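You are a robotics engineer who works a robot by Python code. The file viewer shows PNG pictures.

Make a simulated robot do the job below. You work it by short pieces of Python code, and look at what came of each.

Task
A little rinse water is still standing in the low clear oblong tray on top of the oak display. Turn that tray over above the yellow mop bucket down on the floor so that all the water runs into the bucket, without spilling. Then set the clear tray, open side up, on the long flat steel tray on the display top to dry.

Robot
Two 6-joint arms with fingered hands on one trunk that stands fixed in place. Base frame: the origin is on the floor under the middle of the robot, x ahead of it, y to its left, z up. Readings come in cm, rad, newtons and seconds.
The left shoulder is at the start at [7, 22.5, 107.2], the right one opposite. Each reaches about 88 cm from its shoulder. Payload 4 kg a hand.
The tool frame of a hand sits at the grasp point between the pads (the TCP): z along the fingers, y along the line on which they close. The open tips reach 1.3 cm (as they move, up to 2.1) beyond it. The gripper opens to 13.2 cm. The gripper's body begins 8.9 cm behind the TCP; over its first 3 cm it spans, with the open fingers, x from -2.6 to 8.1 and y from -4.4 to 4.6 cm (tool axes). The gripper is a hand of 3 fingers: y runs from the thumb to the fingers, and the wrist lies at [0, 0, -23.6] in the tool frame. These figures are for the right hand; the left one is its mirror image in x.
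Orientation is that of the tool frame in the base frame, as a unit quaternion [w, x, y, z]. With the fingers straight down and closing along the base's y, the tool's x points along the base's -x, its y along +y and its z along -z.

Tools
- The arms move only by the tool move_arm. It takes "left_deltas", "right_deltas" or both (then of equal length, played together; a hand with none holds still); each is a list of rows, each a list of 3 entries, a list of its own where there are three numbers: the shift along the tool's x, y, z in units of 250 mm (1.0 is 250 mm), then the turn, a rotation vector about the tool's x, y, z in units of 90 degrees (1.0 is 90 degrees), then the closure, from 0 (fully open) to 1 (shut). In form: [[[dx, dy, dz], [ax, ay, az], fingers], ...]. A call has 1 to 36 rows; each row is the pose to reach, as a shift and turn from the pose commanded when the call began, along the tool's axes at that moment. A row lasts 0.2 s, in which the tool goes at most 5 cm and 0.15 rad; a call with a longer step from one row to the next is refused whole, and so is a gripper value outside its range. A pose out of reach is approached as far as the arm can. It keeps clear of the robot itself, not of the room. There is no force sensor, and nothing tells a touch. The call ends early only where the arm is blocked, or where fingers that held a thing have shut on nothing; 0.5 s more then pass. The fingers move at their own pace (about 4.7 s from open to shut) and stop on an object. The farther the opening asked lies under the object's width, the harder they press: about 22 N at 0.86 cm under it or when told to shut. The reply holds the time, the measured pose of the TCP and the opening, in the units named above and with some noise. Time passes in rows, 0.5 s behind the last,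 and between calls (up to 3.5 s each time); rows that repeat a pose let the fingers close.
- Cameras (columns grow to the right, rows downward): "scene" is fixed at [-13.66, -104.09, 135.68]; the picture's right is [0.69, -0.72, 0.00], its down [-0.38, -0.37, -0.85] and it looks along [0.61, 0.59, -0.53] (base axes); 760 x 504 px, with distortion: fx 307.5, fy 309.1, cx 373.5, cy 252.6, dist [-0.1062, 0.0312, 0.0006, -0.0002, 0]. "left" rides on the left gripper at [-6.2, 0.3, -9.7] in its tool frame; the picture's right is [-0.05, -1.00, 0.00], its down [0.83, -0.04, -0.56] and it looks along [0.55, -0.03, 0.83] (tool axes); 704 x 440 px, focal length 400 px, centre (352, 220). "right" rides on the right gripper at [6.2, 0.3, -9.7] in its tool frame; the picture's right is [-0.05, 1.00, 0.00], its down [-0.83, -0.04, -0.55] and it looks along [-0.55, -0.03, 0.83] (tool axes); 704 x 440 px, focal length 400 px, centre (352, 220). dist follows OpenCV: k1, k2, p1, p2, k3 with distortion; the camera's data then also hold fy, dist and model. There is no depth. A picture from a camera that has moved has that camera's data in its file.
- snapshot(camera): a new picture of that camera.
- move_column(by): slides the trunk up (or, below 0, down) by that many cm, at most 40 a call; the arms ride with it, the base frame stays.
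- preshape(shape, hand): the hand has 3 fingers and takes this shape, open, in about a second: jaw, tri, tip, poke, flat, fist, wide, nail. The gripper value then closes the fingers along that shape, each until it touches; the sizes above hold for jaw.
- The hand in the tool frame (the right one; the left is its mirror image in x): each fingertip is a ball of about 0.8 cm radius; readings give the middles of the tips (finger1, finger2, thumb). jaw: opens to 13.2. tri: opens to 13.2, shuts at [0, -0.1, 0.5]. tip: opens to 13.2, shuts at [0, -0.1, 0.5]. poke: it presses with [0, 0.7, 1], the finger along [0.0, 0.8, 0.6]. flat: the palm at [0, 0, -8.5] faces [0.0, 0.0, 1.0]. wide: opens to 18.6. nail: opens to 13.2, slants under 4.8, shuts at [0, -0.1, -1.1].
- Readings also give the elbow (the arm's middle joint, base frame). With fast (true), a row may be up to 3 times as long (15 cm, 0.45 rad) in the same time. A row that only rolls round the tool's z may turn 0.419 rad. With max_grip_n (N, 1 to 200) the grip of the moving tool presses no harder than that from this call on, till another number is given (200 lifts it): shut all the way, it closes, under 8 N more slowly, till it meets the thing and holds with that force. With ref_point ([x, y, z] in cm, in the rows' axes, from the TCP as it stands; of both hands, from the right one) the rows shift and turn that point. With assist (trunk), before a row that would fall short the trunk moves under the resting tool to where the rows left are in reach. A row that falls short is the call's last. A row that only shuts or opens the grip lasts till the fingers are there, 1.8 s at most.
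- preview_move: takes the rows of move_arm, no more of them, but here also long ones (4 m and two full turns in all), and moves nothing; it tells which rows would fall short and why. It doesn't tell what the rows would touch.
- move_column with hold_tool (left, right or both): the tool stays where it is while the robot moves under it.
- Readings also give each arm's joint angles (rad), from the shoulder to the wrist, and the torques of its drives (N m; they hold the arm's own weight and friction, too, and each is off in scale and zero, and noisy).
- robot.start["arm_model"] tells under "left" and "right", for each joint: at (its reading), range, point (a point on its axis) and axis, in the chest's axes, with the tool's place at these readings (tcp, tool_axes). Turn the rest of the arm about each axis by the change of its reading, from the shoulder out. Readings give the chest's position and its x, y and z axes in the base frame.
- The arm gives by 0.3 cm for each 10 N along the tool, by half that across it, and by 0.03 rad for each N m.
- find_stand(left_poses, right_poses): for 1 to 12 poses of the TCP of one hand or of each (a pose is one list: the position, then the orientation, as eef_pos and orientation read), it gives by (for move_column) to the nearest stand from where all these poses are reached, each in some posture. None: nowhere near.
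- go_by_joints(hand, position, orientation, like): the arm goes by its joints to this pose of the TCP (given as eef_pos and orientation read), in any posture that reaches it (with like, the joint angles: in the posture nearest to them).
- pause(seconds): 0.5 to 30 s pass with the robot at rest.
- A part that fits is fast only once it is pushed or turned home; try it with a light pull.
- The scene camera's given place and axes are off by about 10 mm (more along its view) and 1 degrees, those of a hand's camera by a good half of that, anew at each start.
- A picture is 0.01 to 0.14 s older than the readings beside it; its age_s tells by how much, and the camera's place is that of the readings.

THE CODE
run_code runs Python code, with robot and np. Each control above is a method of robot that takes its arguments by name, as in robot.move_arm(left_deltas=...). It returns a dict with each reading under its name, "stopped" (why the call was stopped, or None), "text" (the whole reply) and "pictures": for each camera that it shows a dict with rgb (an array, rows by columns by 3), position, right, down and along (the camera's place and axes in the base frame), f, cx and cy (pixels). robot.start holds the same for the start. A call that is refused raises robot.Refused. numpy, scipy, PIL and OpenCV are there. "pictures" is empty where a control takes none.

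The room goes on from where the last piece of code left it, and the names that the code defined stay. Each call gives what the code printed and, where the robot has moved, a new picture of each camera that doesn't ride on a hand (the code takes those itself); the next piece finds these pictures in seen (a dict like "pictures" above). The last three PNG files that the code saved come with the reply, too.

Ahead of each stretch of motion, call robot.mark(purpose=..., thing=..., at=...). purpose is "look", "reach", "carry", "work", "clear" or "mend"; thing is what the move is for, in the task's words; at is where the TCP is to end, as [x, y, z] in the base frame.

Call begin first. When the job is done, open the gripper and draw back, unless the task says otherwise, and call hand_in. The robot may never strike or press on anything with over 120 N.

Request:
begin()

```text
The code runs in /workdir/runs/start0.
clock: 0.0
left_eef_pos: [54.91, 22.49, 124.23]
left_orientation: [-0.001, 0.0, 1.0, 0.0]
left_finger_gap: 13.17
left_shape: jaw
left_fingertips: [[-1.2, 7.44, 0.55], [1.17, 7.38, 0.53], [0.06, -7.63, 0.41]]
left_joint angles: [2.707, 0.0, 0.0, 0.785, 0.0, -1.904, 1.571]
left_joint torques: [10.73, -0.25, -0.08, -3.53, 0.07, 0.0, 0.06]
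left_elbow: [23.45, 22.68, 135.0]
right_eef_pos: [54.96, -22.39, 124.33]
right_orientation: [-0.001, 0.0, 1.0, 0.0]
right_finger_gap: 13.19
right_shape: jaw
right_fingertips: [[1.18, 7.34, 0.51], [-1.17, 7.38, 0.5], [0.03, -7.48, 0.45]]
right_joint angles: [2.704, 0.0, 0.0, 0.775, 0.0, -1.909, -1.571]
right_joint torques: [18.78, -0.88, -0.74, -6.79, 0.09, -0.14, 0.03]
right_elbow: [23.44, -22.54, 135.27]
trunk travel left (down, up): [-60.5, 23.5]
chest position: [2.15, -0.01, 107.15]
chest axes: [[0.9998, 0.0, -0.0192], [0.0, 1.0, 0.0], [0.0192, 0.0, 0.9998]]
at 0 s; pictures: scene
```

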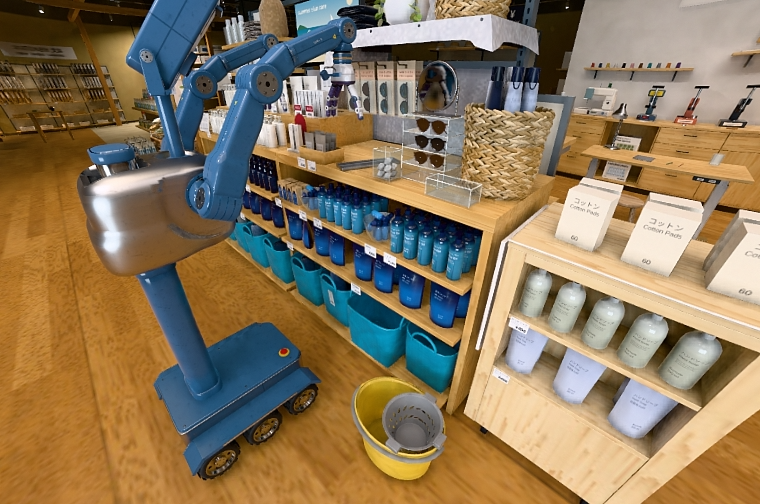

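```python
from PIL import Image
import cv2
print(robot.start.keys())
print(robot.start['arm_model'])
s=robot.snapshot(camera='scene')['pictures']['scene']
print({k:v for k,v in s.items() if k!='rgb'})
Image.fromarray(s['rgb']).crop((280,90,580,250)).resize((1500,800),Image.LANCZOS).save('a.png')
l=robot.snapshot(camera='left')['pictures']['left']
r=robot.snapshot(camera='right')['pictures']['right']
print({k:v for k,v in r.items() if k!='rgb'})
print({k:v for k,v in l.items() if k!='rgb'})
Image.fromarray(l['rgb']).resize((1408,880),Image.LANCZOS).save('l.png')
Image.fromarray(r['rgb']).resize((1408,880),Image.LANCZOS).save('r.png')
s0,l0,r0=s,l,r
```

```text
dict_keys(['stopped', 'text', 'clock', 'left_eef_pos', 'left_orientation', 'left_finger_gap', 'left_shape', 'left_fingertips', 'left_joint angles', 'left_joint torques', 'left_elbow', 'right_eef_pos', 'right_orientation', 'right_finger_gap', 'right_shape', 'right_fingertips', 'right_joint angles', 'right_joint torques', 'right_elbow', 'trunk travel left (down, up)', 'chest position', 'chest axes', 'pictures', 'arm_model'])
{'left': {'at': [2.70613, 0.0, 0.0, 0.78575, 0.0, -1.90363, 1.5708], 'range': [[-1.15192, 2.96706], [-0.40143, 2.56563], [0.0, 0.0], [0.03491, 2.51327], [-2.86234, 2.86234], [-2.00713, 2.00713], [-3.00197, 3.00197]], 'point': [[4.94, 15.5, 0.14], [4.94, 22.5, 0.14], [8.86, 22.5, 8.99], [20.73, 22.5, 28.43], [29.12, 22.5, 34.89], [49.26, 22.5, 42.67], [49.46, 22.5, 37.17]], 'axis': [[0.0, -1.0, 0.0], [-0.9146, 0.0, 0.4043], [0.0, 0.0, 0.0], [0.0, 1.0, 0.0], [-0.9328, 0.0, -0.3605], [0.0, -1.0, 0.0], [-0.0361, 0.0, 0.9993]], 'slides': [False, False, False, False, False, False, False], 'tcp': [50.11, 22.5, 19.05], 'tool_axes': [[-0.9993, 0.0, -0.0361], [0.0, 1.0, 0.0], [0.0361, 0.0, -0.9993]]}, 'right':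 {'at': [2.70264, 0.0, 0.0, 0.77562, 0.0, -1.91009, -1.5708], 'range': [[-1.15192, 2.96706], [-0.40143, 2.56563], [0.0, 0.0], [0.03491, 2.51327], [-2.86234, 2.86234], [-2.00713, 2.00713], [-3.00197, 3.00197]], 'point': [[4.94, -15.5, 0.14], [4.94, -22.5, 0.14], [8.89, -22.5, 8.97], [20.83, -22.5, 28.37], [29.18, -22.5, 34.89], [49.26, -22.5, 42.8], [49.46, -22.5, 37.3]], 'axis': [[0.0, -1.0, 0.0], [0.9132, 0.0, -0.4075], [0.0, 0.0, 0.0], [0.0, 1.0, 0.0001], [0.9304, 0.0, 0.3666], [0.0, -1.0, 0.0], [0.0361, 0.0, -0.9993]], 'slides': [False, False, False, False, False, False, False], 'tcp': [50.12, -22.5, 19.18], 'tool_axes': [[-0.9993, 0.0001, -0.0361], [0.0001, 1.0, 0.0], [0.0361, 0.0, -0.9993]]}}
{'position': array([ -13.66, -104.09,  135.68]), 'right': array([ 0.694, -0.72 ,  0.   ]), 'down': array([-0.383 , -0.3692, -0.8468]), 'along': array([ 0.6096,  0.5877, -0.532 ]), 'f': 307.5, 'cx': 373.5, 'cy': 252.6, 'fy': 309.1, 'dist': array([-0.1062,  0.0312,  0.0006, -0.0002,  0.    ]), 'model': 'radial', 'age_s': 0.024}
{'position': array([ 48.73, -22.24, 134.22]), 'right': array([ 5.110e-02,  9.986e-01, -9.000e-04]), 'down': array([ 0.8324, -0.0422,  0.5525]), 'along': array([ 0.5518, -0.029 , -0.8335]), 'f': 399.5, 'cx': 352.0, 'cy': 220.0, 'age_s': 0.039}
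{'position': array([ 61.19,  22.94, 133.9 ]), 'right': array([ 0.0529, -0.9986,  0.0016]), 'down': array([-0.8294, -0.0431,  0.557 ]), 'along': array([-0.5562, -0.0308, -0.8305]), 'f': 399.5, 'cx': 352.0, 'cy': 220.0, 'age_s': 0.036}
at 0 s; pictures: a.png, l.png, r.png
```

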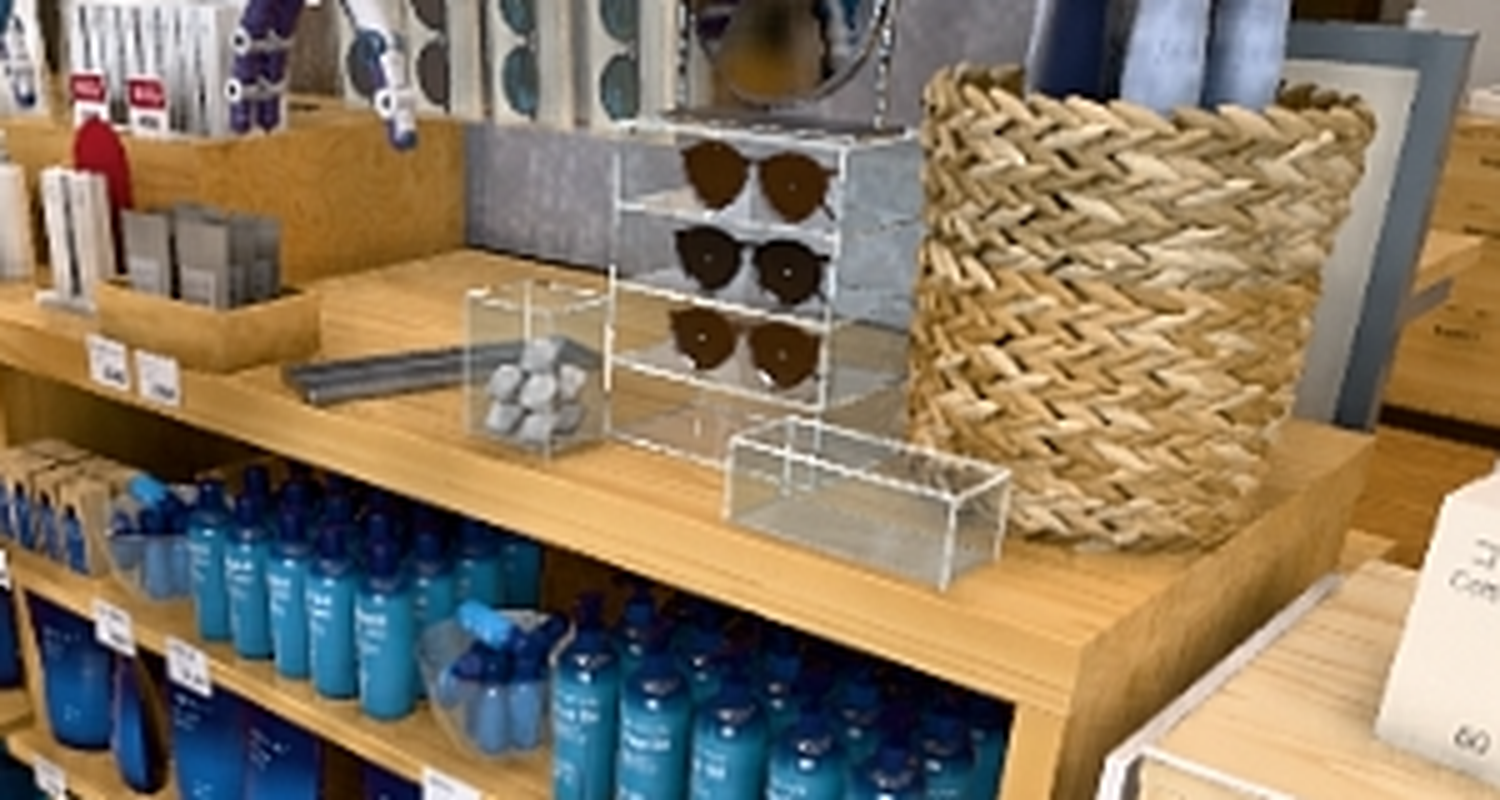

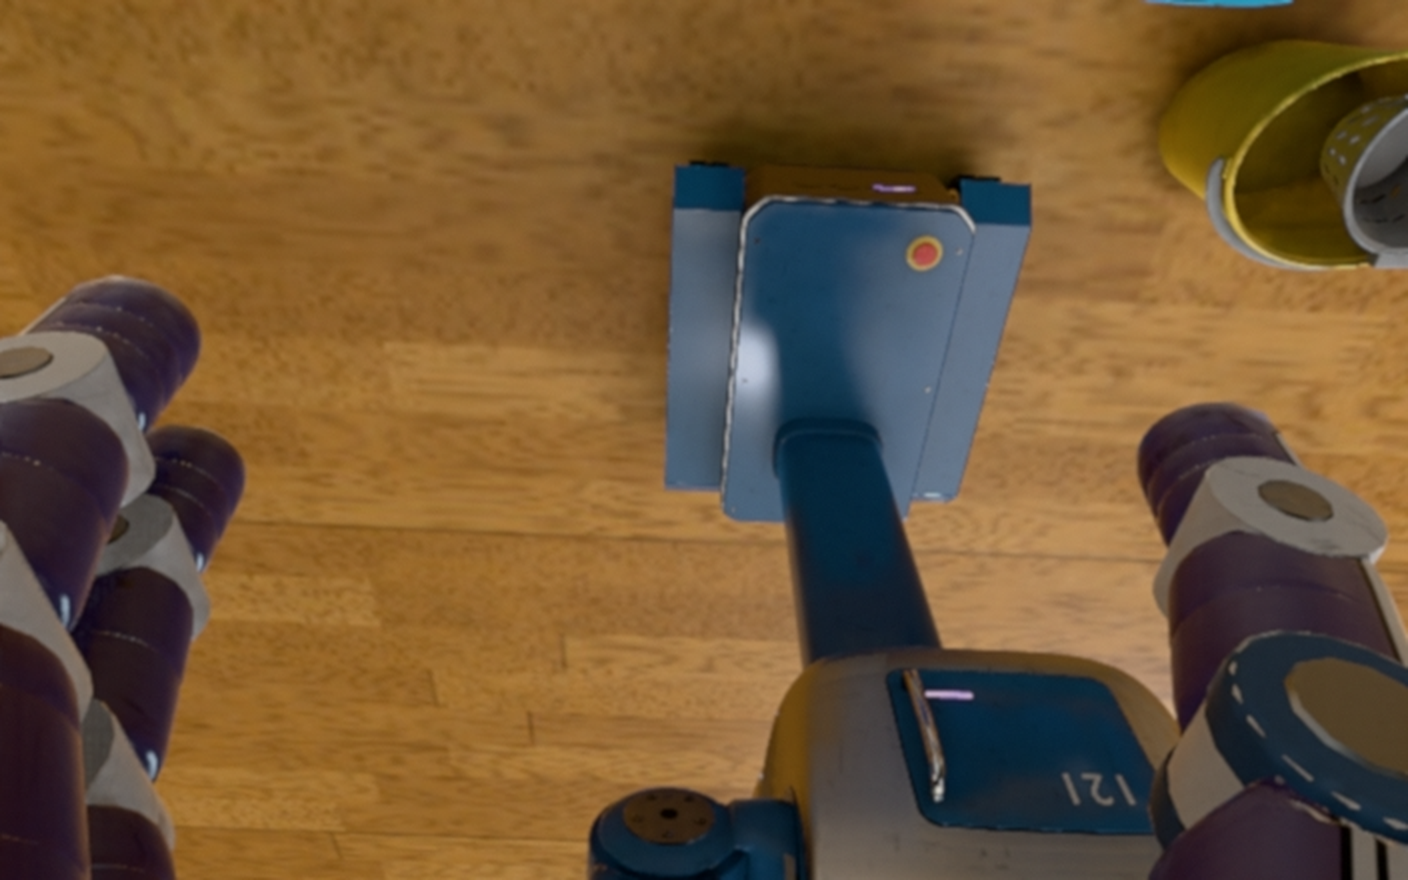

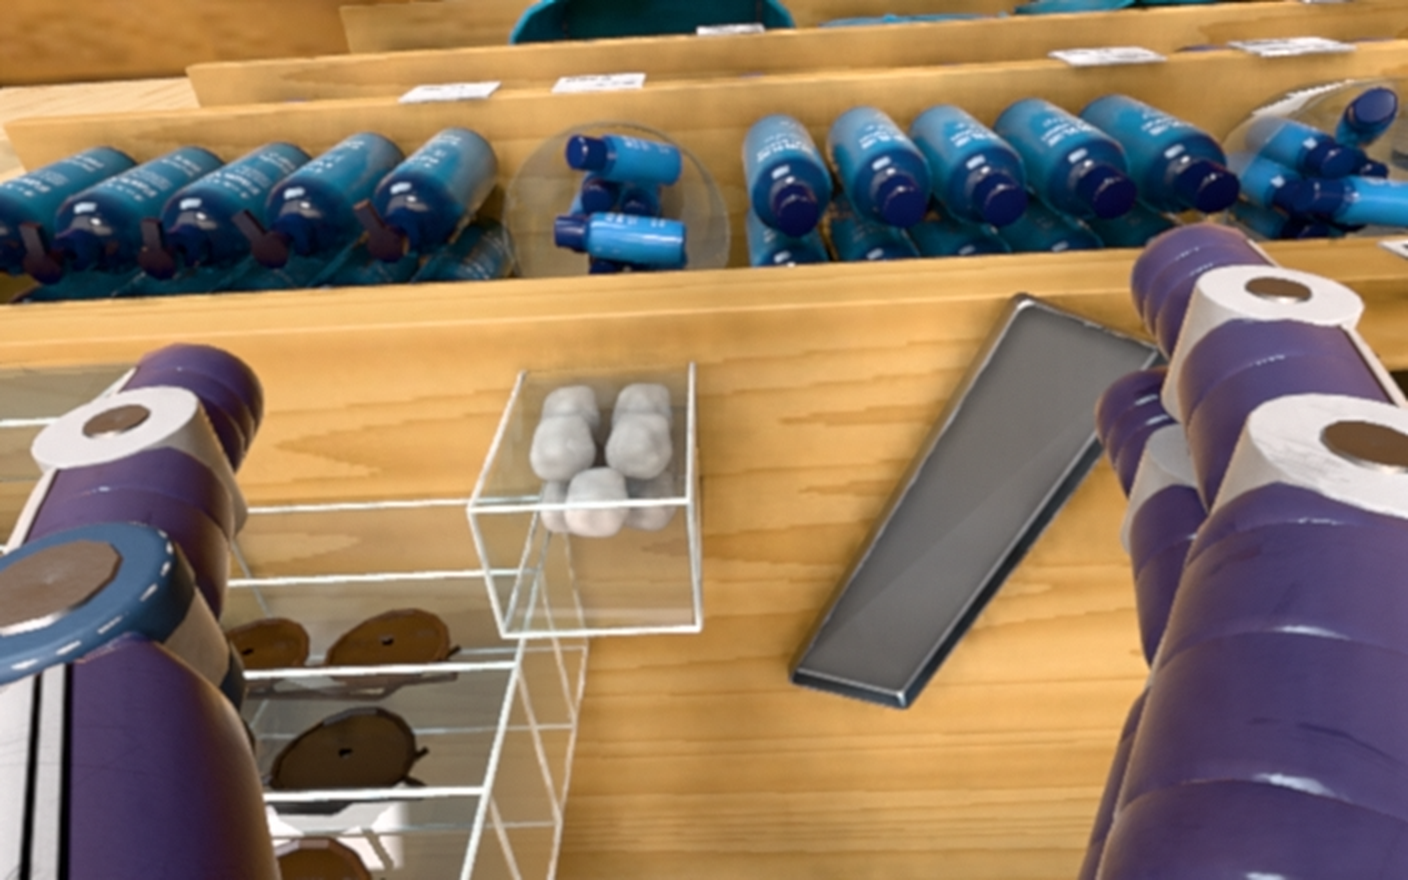

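```python
from scipy.spatial.transform import Rotation as Rot
from PIL import ImageDraw
def ray(c,u,v):
    if 'dist' in c:
        K=np.array([[c['f'],0,c['cx']],[0,c['fy'],c['cy']],[0,0,1]])
        p=cv2.undistortPointsIter(np.array([[[u,v]]],float),K,np.array(c['dist']),None,None,(3,100,1e-9))[0,0]
    else:
        p=[(u-c['cx'])/c['f'],(v-c['cy'])/c['f']]
    d=p[0]*np.array(c['right'])+p[1]*np.array(c['down'])+np.array(c['along'])
    return np.array(c['position'],float),d/np.linalg.norm(d)
def onz(c,u,v,z):
    o,d=ray(c,u,v); return o+d*(z-o[2])/d[2]
def proj(c,P):
    P=np.atleast_2d(np.array(P,float))-c['position']
    Q=np.stack([P@c['right'],P@c['down'],P@c['along']],1)
    if 'dist' in c:
        K=np.array([[c['f'],0,c['cx']],[0,c['fy'],c['cy']],[0,0,1]])
        return cv2.projectPoints(Q,np.zeros(3),np.zeros(3),K,np.array(c['dist']))[0][:,0]
    return np.stack([c['cx']+c['f']*Q[:,0]/Q[:,2],c['cy']+c['f']*Q[:,1]/Q[:,2]],1)
def tri(*obs):
    A=np.zeros((3,3));b=np.zeros(3);R=[]
    for c,u,v in obs:
        o,d=ray(c,u,v);M=np.eye(3)-np.outer(d,d);A+=M;b+=M@o;R.append((o,M))
    p=np.linalg.solve(A,b)
    return p.round(2),[round(np.linalg.norm(M@(p-o)),2) for o,M in R]
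def zoom(c,box,k,name,step=10,pts=None,lines=None):
    im=Image.fromarray(c['rgb'] if isinstance(c,dict) else c).crop(box).resize(((box[2]-box[0])*k,(box[3]-box[1])*k),Image.BICUBIC)
    d=ImageDraw.Draw(im)
    T=lambda u,v:((u-box[0]+.5)*k,(v-box[1]+.5)*k)
    for u in range((box[0]+step-1)//step*step,box[2],step):
        x=T(u,0)[0]; d.line([(x,0),(x,8)],fill=(255,0,0)); d.text((x+2,8),str(u),fill=(255,0,0))
        for v in range((box[1]+step-1)//step*step,box[3],step):
            y=T(0,v)[1]; d.ellipse([x-1,y-1,x+1,y+1],fill=(255,0,0))
    for v in range((box[1]+step-1)//step*step,box[3],step):
        y=T(0,v)[1]; d.line([(0,y),(8,y)],fill=(255,0,0)); d.text((10,y-5),str(v),fill=(255,0,0))
    if pts is not None:
        for u,v in pts:
            x,y=T(u,v); d.ellipse([x-3,y-3,x+3,y+3],outline=(0,255,0))
    if lines is not None:
        for L in lines: d.line([T(u,v) for u,v in L],fill=(0,255,0))
    im.save(name)
def avg(cam,n=6):
    ps=[robot.snapshot(camera=cam)['pictures'][cam] for _ in range(n)]
    c=dict(ps[0]); c['rgb']=np.mean([p['rgb'] for p in ps],0).round().astype(np.uint8)
    for k in ['position','right','down','along']: c[k]=np.mean([p[k] for p in ps],0)
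    return c
s0=avg('scene',4); r0=avg('right',3)
zoom(s0,(410,160,500,220),16,'a.png')
zoom(s0,(325,135,415,195),16,'b.png')
zoom(s0,(335,360,465,490),8,'c.png')
```

```text
at 0 s; pictures: a.png, b.png, c.png
```

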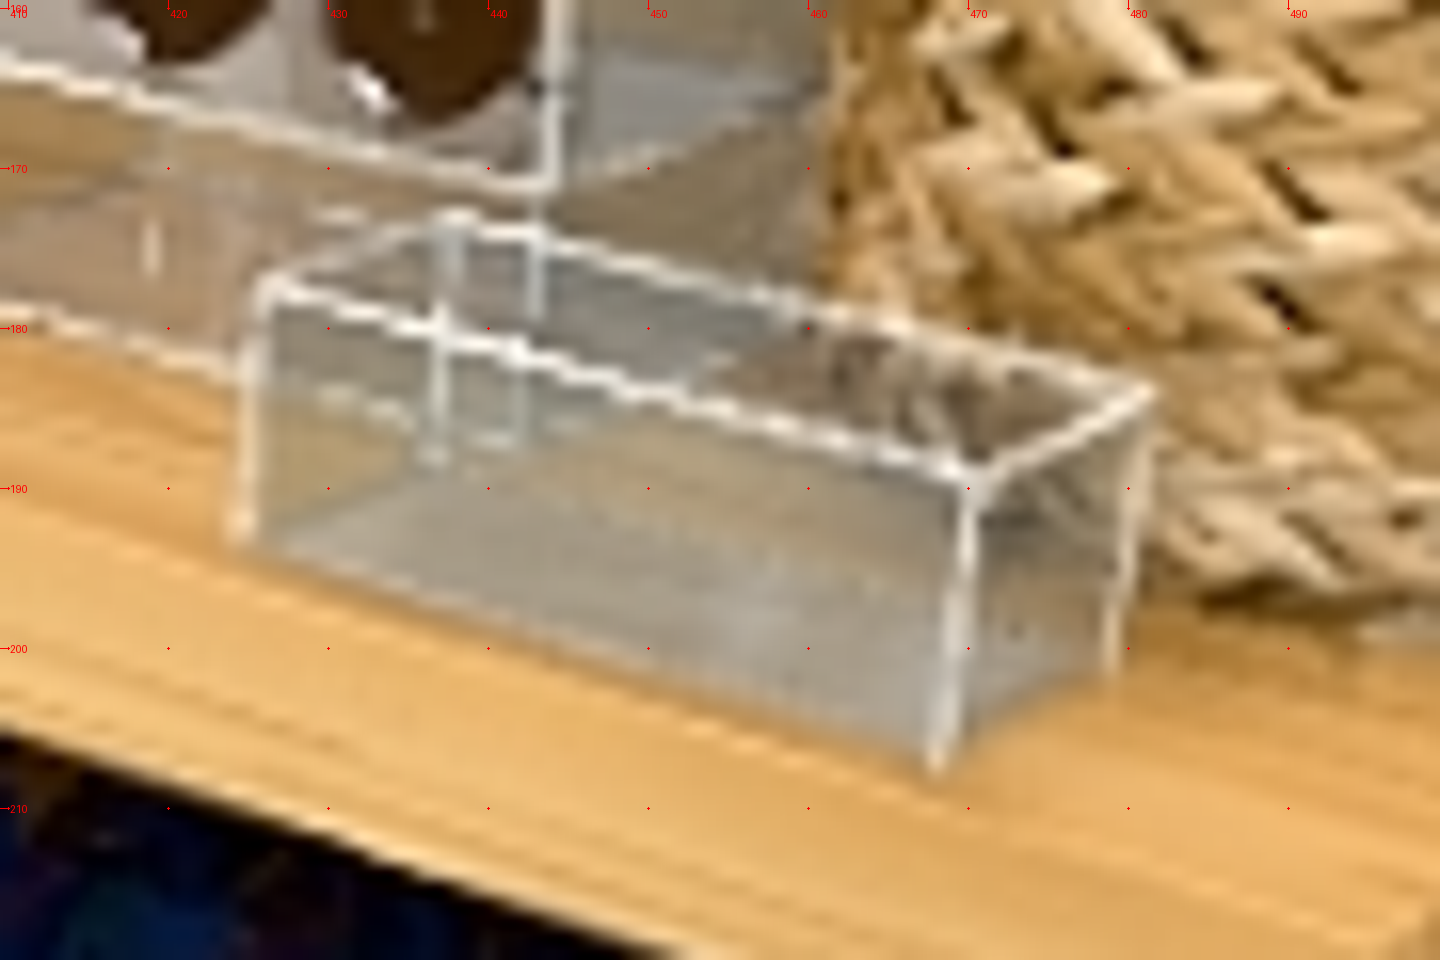

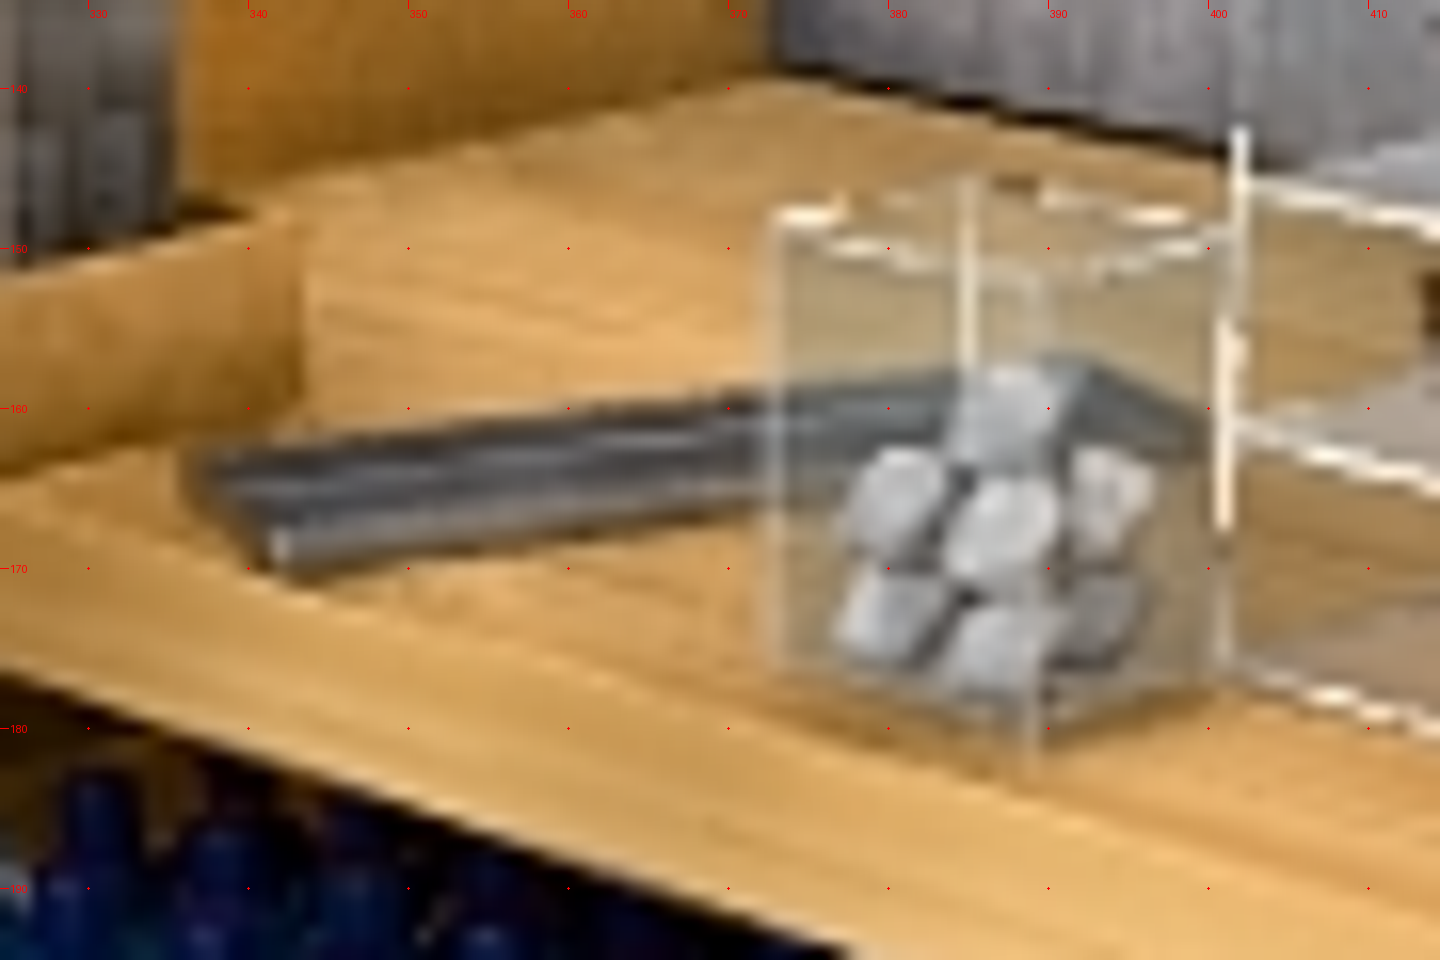

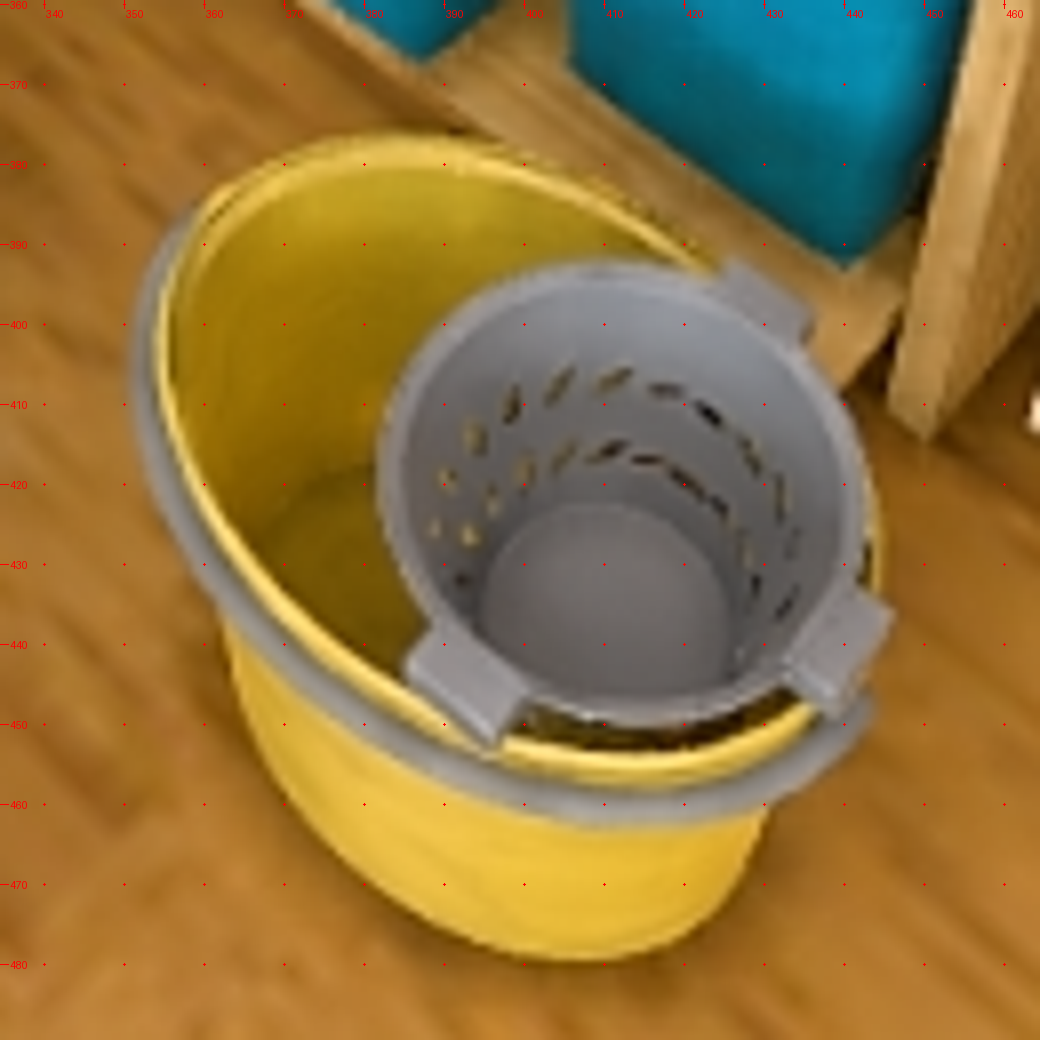

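```python
# cube box top corners
print('cube top near -y', tri((s0,389.3,152),(r0,470/2,508/2)))
print('cube top near +y', tri((s0,373,148),(r0,691/2,501/2)))
print('cube top far +y', tri((s0,385,145.5),(r0,700/2,629/2)))
print('cube top far -y', tri((s0,401.3,149),(r0,503/2,636/2)))
print('cube bot near -y', tri((s0,389,182.3),(r0,523/2,371/2)))
print('cube bot near +y', tri((s0,373,176.8),(r0,693/2,363/2)))
print('steel near -y', tri((s0,342,167.7),(r0,1020/2,297/2)))
print('steel near +y', tri((s0,335.8,162.8),(r0,1158/2,350/2)))
print('steel far +y', tri((s0,392.5,156.8),(r0,905/2,706/2)))
print('steel far -y', tri((s0,400.5,161),(r0,792/2,680/2)))
for z in (88,90,92,94):
    print(z,[onz(s0,u,v,z).round(1) for u,v in [(424.5,193.5),(468,207.7),(478.8,201.5),(436.5,188.5)]])
l0=avg('left',3)
zoom(l0,(564,0,704,150),7,'a.png')
zoom(r0,(380,130,600,370),5,'b.png')
```

```text
cube top near -y (array([ 68.34, -32.73, 108.81]), [np.float64(0.02), np.float64(0.02)])
cube top near +y (array([ 68.95, -23.94, 108.51]), [np.float64(0.23), np.float64(0.23)])
cube top far +y (array([ 76.07, -23.81, 108.43]), [np.float64(0.09), np.float64(0.09)])
cube top far -y (array([ 75.37, -32.6 , 108.86]), [np.float64(0.28), np.float64(0.28)])
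cube bot near -y (array([ 68.3 , -32.78,  97.7 ]), [np.float64(0.16), np.float64(0.16)])
cube bot near +y (array([ 68.55, -24.07,  97.62]), [np.float64(0.4), np.float64(0.4)])
steel near -y (array([65.63, -8.53, 98.66]), [np.float64(0.93), np.float64(0.93)])
steel near +y (array([68.68, -1.17, 98.7 ]), [np.float64(0.79), np.float64(0.79)])
steel far +y (array([ 96.03, -10.59,  97.79]), [np.float64(0.07), np.float64(0.07)])
steel far -y (array([ 92.33, -18.54,  98.15]), [np.float64(0.01), np.float64(0.01)])
88 [array([ 89.6, -34.5,  88. ]), array([ 89.6, -55.2,  88. ]), array([ 98.3, -55.2,  88. ]), array([ 98.4, -34.7,  88. ])]
90 [array([ 85.3, -37.4,  90. ]), array([ 85.2, -57.2,  90. ]), array([ 93.6, -57.3,  90. ]), array([ 93.7, -37.6,  90. ])]
92 [array([ 81. , -40.3,  92. ]), array([ 80.9, -59.3,  92. ]), array([ 88.9, -59.3,  92. ]), array([ 89. , -40.5,  92. ])]
94 [array([ 76.6, -43.2,  94. ]), array([ 76.6, -61.3,  94. ]), array([ 84.2, -61.4,  94. ]), array([ 84.3, -43.4,  94. ])]
at 0 s; pictures: a.png, b.png
```

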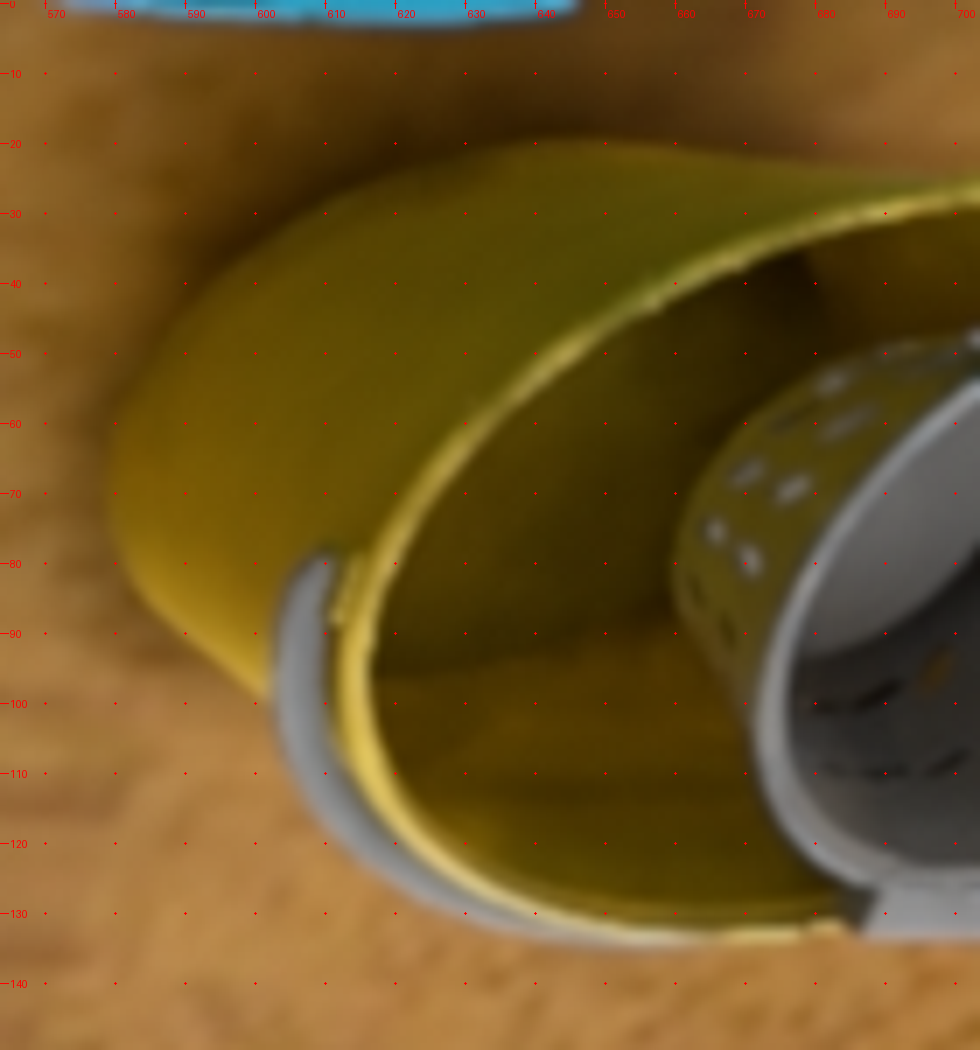

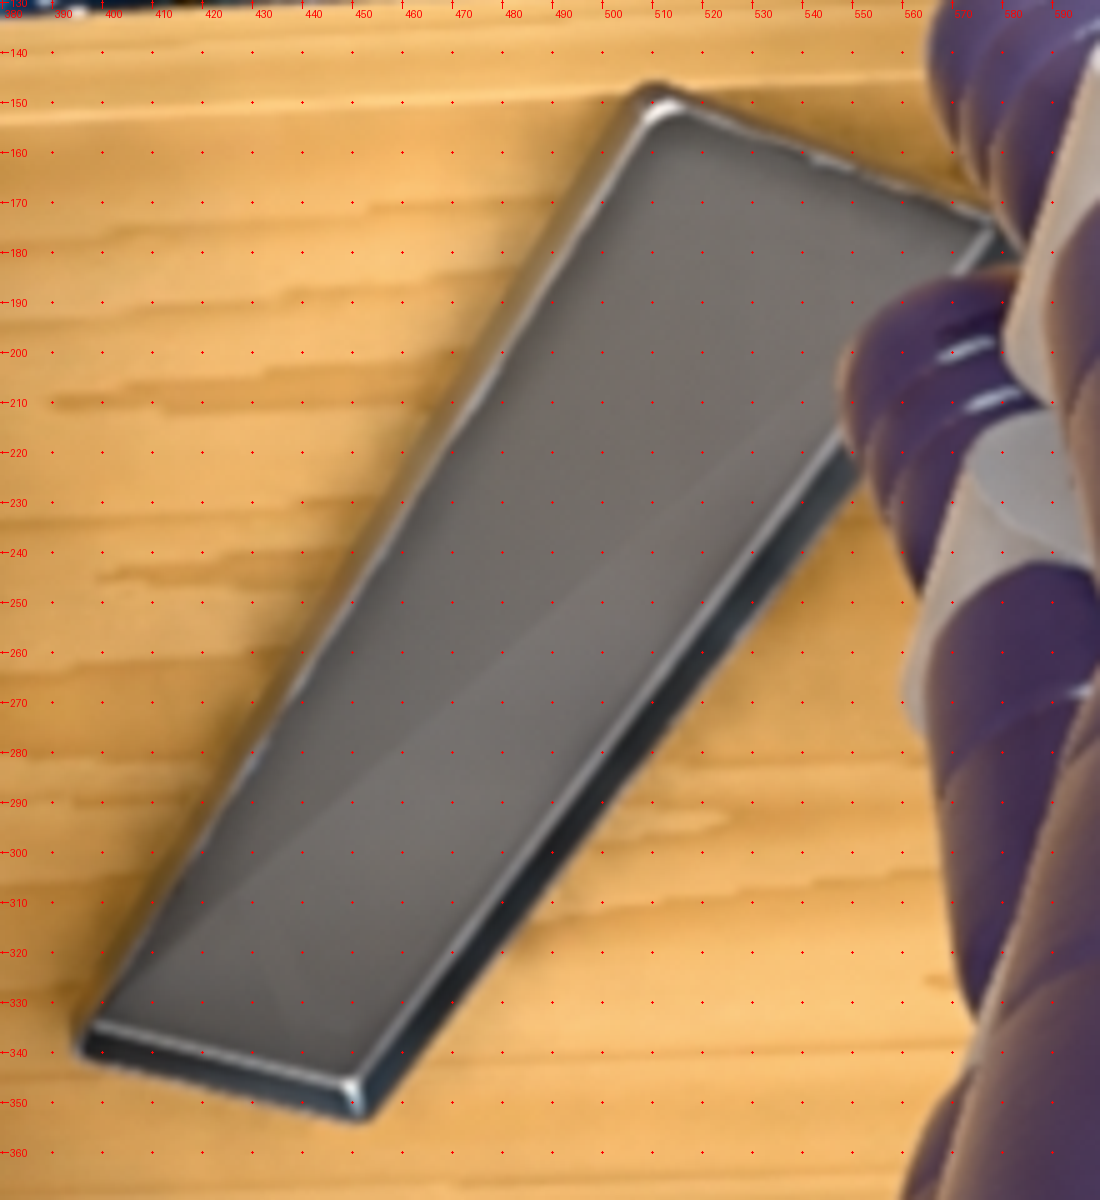

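```python
np.set_printoptions(suppress=True,precision=3,linewidth=160)
for z in (96.5,97,97.5):
    B=[onz(s0,u,v,z) for u,v in [(424.5,193.5),(468,207.7),(478.8,201.5),(436.5,188.5)]]
    print(z,np.round(B,1).tolist())
    for h in (5.5,6,6.5):
        print('   ',h,np.round([onz(s0,u,v,z+h) for u,v in [(426,177.2),(470.3,189.3),(481.3,184),(437.5,173)]],1).tolist())
rim_s=[(354.5,402),(356,395),(361,386),(370,380.5),(385,377.3),(400,380),(412,385.5),(421,392),(444,428),(435,449),(425,454),(413,455),(400,453),(386,447),(375,440),(365,430),(357,415)]
rim_l=[(700,28),(680,32),(660,40.5),(645,50),(630,62),(620,77),(614.5,95),(616,110),(625,123),(640,130.5),(660,133),(680,132)]
for z in (22,24,26,28,30):
    a=np.array([onz(s0,u,v,z)[:2] for u,v in rim_s],np.float32); b=np.array([onz(l0,u,v,z)[:2] for u,v in rim_l],np.float32)
    print(z,cv2.fitEllipse(a),a.min(0),a.max(0),'|',b.min(0),b.max(0))
bot=[(363,440),(368,455),(380,468),(395,476.5),(410,479.5),(421,476),(428,467)]
print(np.round([onz(s0,u,v,0) for u,v in bot],1))
print(np.round([onz(l0,u,v,0) for u,v in [(579,65),(585,48),(600,33),(620,23),(640,19.5)]],1))
print('steel',np.round([onz(r0,u,v,98.5) for u,v in [(508,145),(584,175),(453,355),(393,340)]],1))
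print('front edge',np.round([onz(r0,u,v,97.3) for u,v in [(380,154.5),(560,145),(50,170)]],1))
print('front edge s',np.round([onz(s0,u,v,97.3) for u,v in [(496,219),(350,173),(554,177)]],1))
print('foot',onz(s0,450.5,414.5,0))
print('second shelf',[ (z,onz(s0,507,240,z).round(1)) for z in (80,85,90,95)], onz(s0,464,413,6),onz(s0,484,432,0),onz(s0,585,503,0))
```

```text
96.5 [[71.2, -46.9, 96.5], [71.2, -63.9, 96.5], [78.4, -64.0, 96.5], [78.4, -47.1, 96.5]]
    5.5 [[72.1, -46.3, 102.0], [72.6, -63.0, 102.0], [79.7, -63.1, 102.0], [78.9, -46.5, 102.0]]
    6 [[70.9, -47.2, 102.5], [71.3, -63.6, 102.5], [78.4, -63.7, 102.5], [77.6, -47.3, 102.5]]
    6.5 [[69.6, -48.0, 103.0], [70.0, -64.2, 103.0], [77.0, -64.3, 103.0], [76.2, -48.2, 103.0]]
97 [[70.1, -47.6, 97.0], [70.1, -64.4, 97.0], [77.2, -64.5, 97.0], [77.2, -47.8, 97.0]]
    5.5 [[70.9, -47.2, 102.5], [71.3, -63.6, 102.5], [78.4, -63.7, 102.5], [77.6, -47.3, 102.5]]
    6 [[69.6, -48.0, 103.0], [70.0, -64.2, 103.0], [77.0, -64.3, 103.0], [76.2, -48.2, 103.0]]
    6.5 [[68.3, -48.9, 103.5], [68.7, -64.8, 103.5], [75.6, -65.0, 103.5], [74.8, -49.1, 103.5]]
97.5 [[69.1, -48.4, 97.5], [69.0, -64.9, 97.5], [76.0, -65.0, 97.5], [76.0, -48.5, 97.5]]
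    5.5 [[69.6, -48.0, 103.0], [70.0, -64.2, 103.0], [77.0, -64.3, 103.0], [76.2, -48.2, 103.0]]
    6 [[68.3, -48.9, 103.5], [68.7, -64.8, 103.5], [75.6, -65.0, 103.5], [74.8, -49.1, 103.5]]
    6.5 [[67.0, -49.8, 104.0], [67.5, -65.4, 104.0], [74.2, -65.6, 104.0], [73.4, -49.9, 104.0]]
22 ((39.7663688659668, -65.58541107177734), (27.262523651123047, 37.53588104248047), 4.34974479675293) [ 26.096 -84.146] [ 53.188 -46.884] | [ 21.778 -75.947] [ 49.813 -51.595]
24 ((38.82642364501953, -66.26283264160156), (26.782888412475586, 36.87550735473633), 4.349750518798828) [ 25.396 -84.497] [ 52.012 -47.89 ] | [ 22.482 -74.179] [ 50.017 -50.263]
26 ((37.88648223876953, -66.94025421142578), (26.303253173828125, 36.215126037597656), 4.34976863861084) [ 24.697 -84.848] [ 50.836 -48.897] | [ 23.187 -72.412] [ 50.22  -48.931]
28 ((36.946537017822266, -67.61767578125), (25.8236141204834, 35.55474853515625), 4.349758148193359) [ 23.997 -85.199] [ 49.66  -49.903] | [ 23.891 -70.645] [ 50.423 -47.599]
30 ((36.006595611572266, -68.29509735107422), (25.34398078918457, 34.894371032714844), 4.349758625030518) [ 23.298 -85.55 ] [ 48.484 -50.91 ] | [ 24.596 -68.877] [ 50.627 -46.266]
[[ 30.2 -55.5   0. ]
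 [ 27.3 -61.5   0. ]
 [ 27.  -68.5   0. ]
 [ 28.8 -74.9   0. ]
 [ 32.  -79.9   0. ]
 [ 36.  -82.3   0. ]
 [ 40.6 -82.4   0. ]]
[[ 35.  -51.5   0. ]
 [ 40.1 -51.5   0. ]
 [ 44.6 -54.5   0. ]
 [ 47.6 -59.5   0. ]
 [ 48.9 -65.1   0. ]]
steel [[ 64.6  -8.2  98.5]
 [ 68.2  -0.1  98.5]
 [ 95.4 -10.7  98.5]
 [ 91.9 -19.   98.5]]
front edge [[ 65.5 -20.3  97.3]
 [ 65.4  -2.6  97.3]
 [ 65.5 -54.1  97.3]]
front edge s [[ 68.1 -74.6  97.3]
 [ 66.9 -13.2  97.3]
 [124.  -74.8  97.3]]
foot [ 66.034 -76.562   0.   ]
second shelf [(80, array([ 90.9, -72.2,  80. ])), (85, array([ 81.5, -75.1,  85. ])), (90, array([ 72.2, -78. ,  90. ])), (95, array([ 62.8, -80.8,  95. ]))] [ 67.169 -81.845   6.   ] [ 69.069 -92.145   0.   ] [  70.282 -133.838    0.   ]
at 0 s; pictures: none, as the robot has not moved
```

```python
zoom(r0,(0,150,310,440),4,'a.png',step=20)
zoom(s0,(390,10,580,230),5,'b.png',step=20)
zoom(s0,(180,0,400,200),6,'c.png',step=20)
print('tray front bottom',onz(r0,30,183.5,97.3),'top',onz(r0,10,211,103))
print('stand front bottom',onz(r0,130,255,97.3),onz(r0,230,251,97.3), onz(s0,442,187.5,97.3),onz(s0,401,176,97.3))
AM=robot.start['arm_model']
def chest(rd): return np.array(rd['chest position']),np.array(rd['chest axes']).T
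def fk(q,side='right',full=False):
    m=AM[side]; R=np.eye(3); t=np.zeros(3); pts=[]; ax=[]
    for i in range(7):
        a=np.array(m['axis'][i]); p=np.array(m['point'][i])
        pts.append(R@p+t); ax.append(R@a)
        if np.linalg.norm(a)<.5: continue
        Ri=Rot.from_rotvec(a/np.linalg.norm(a)*(q[i]-m['at'][i])).as_matrix()
        t=t+R@(p-Ri@p); R=R@Ri
    P=R@np.array(m['tcp'])+t; Rt=R@np.array(m['tool_axes']).T
    return (P,Rt,np.array(pts),np.array(ax)) if full else (P,Rt)
cp,cR=chest(robot.start)
P,Rt=fk(robot.start['right_joint angles']); print(cp+cR@P,cR@Rt)
print(robot.start['text'])
```

```text
tray front bottom [ 66.895 -56.935  97.3  ] top [ 66.804 -54.854 103.   ]
stand front bottom [ 76.791 -49.891  97.3  ] [ 76.795 -37.993  97.3  ] [ 78.792 -49.075  97.3  ] [ 78.289 -30.439  97.3  ]
[ 52.635 -22.51  125.444] [[-1.   -0.    0.02]
 [-0.    1.   -0.  ]
 [-0.02 -0.   -1.  ]]
clock: 0.0
left_eef_pos: [54.91, 22.49, 124.23]
left_orientation: [-0.001, 0.0, 1.0, 0.0]
left_finger_gap: 13.17
left_shape: jaw
left_fingertips: [[-1.2, 7.44, 0.55], [1.17, 7.38, 0.53], [0.06, -7.63, 0.41]]
left_joint angles: [2.707, 0.0, 0.0, 0.785, 0.0, -1.904, 1.571]
left_joint torques: [10.73, -0.25, -0.08, -3.53, 0.07, 0.0, 0.06]
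left_elbow: [23.45, 22.68, 135.0]
right_eef_pos: [54.96, -22.39, 124.33]
right_orientation: [-0.001, 0.0, 1.0, 0.0]
right_finger_gap: 13.19
right_shape: jaw
right_fingertips: [[1.18, 7.34, 0.51], [-1.17, 7.38, 0.5], [0.03, -7.48, 0.45]]
right_joint angles: [2.704, 0.0, 0.0, 0.775, 0.0, -1.909, -1.571]
right_joint torques: [18.78, -0.88, -0.74, -6.79, 0.09, -0.14, 0.03]
right_elbow: [23.44, -22.54, 135.27]
trunk travel left (down, up): [-60.5, 23.5]
chest position: [2.15, -0.01, 107.15]
chest axes: [[0.9998, 0.0, -0.0192], [0.0, 1.0, 0.0], [0.0192, 0.0, 0.9998]]
at 0 s; pictures: a.png, b.png, c.png
```

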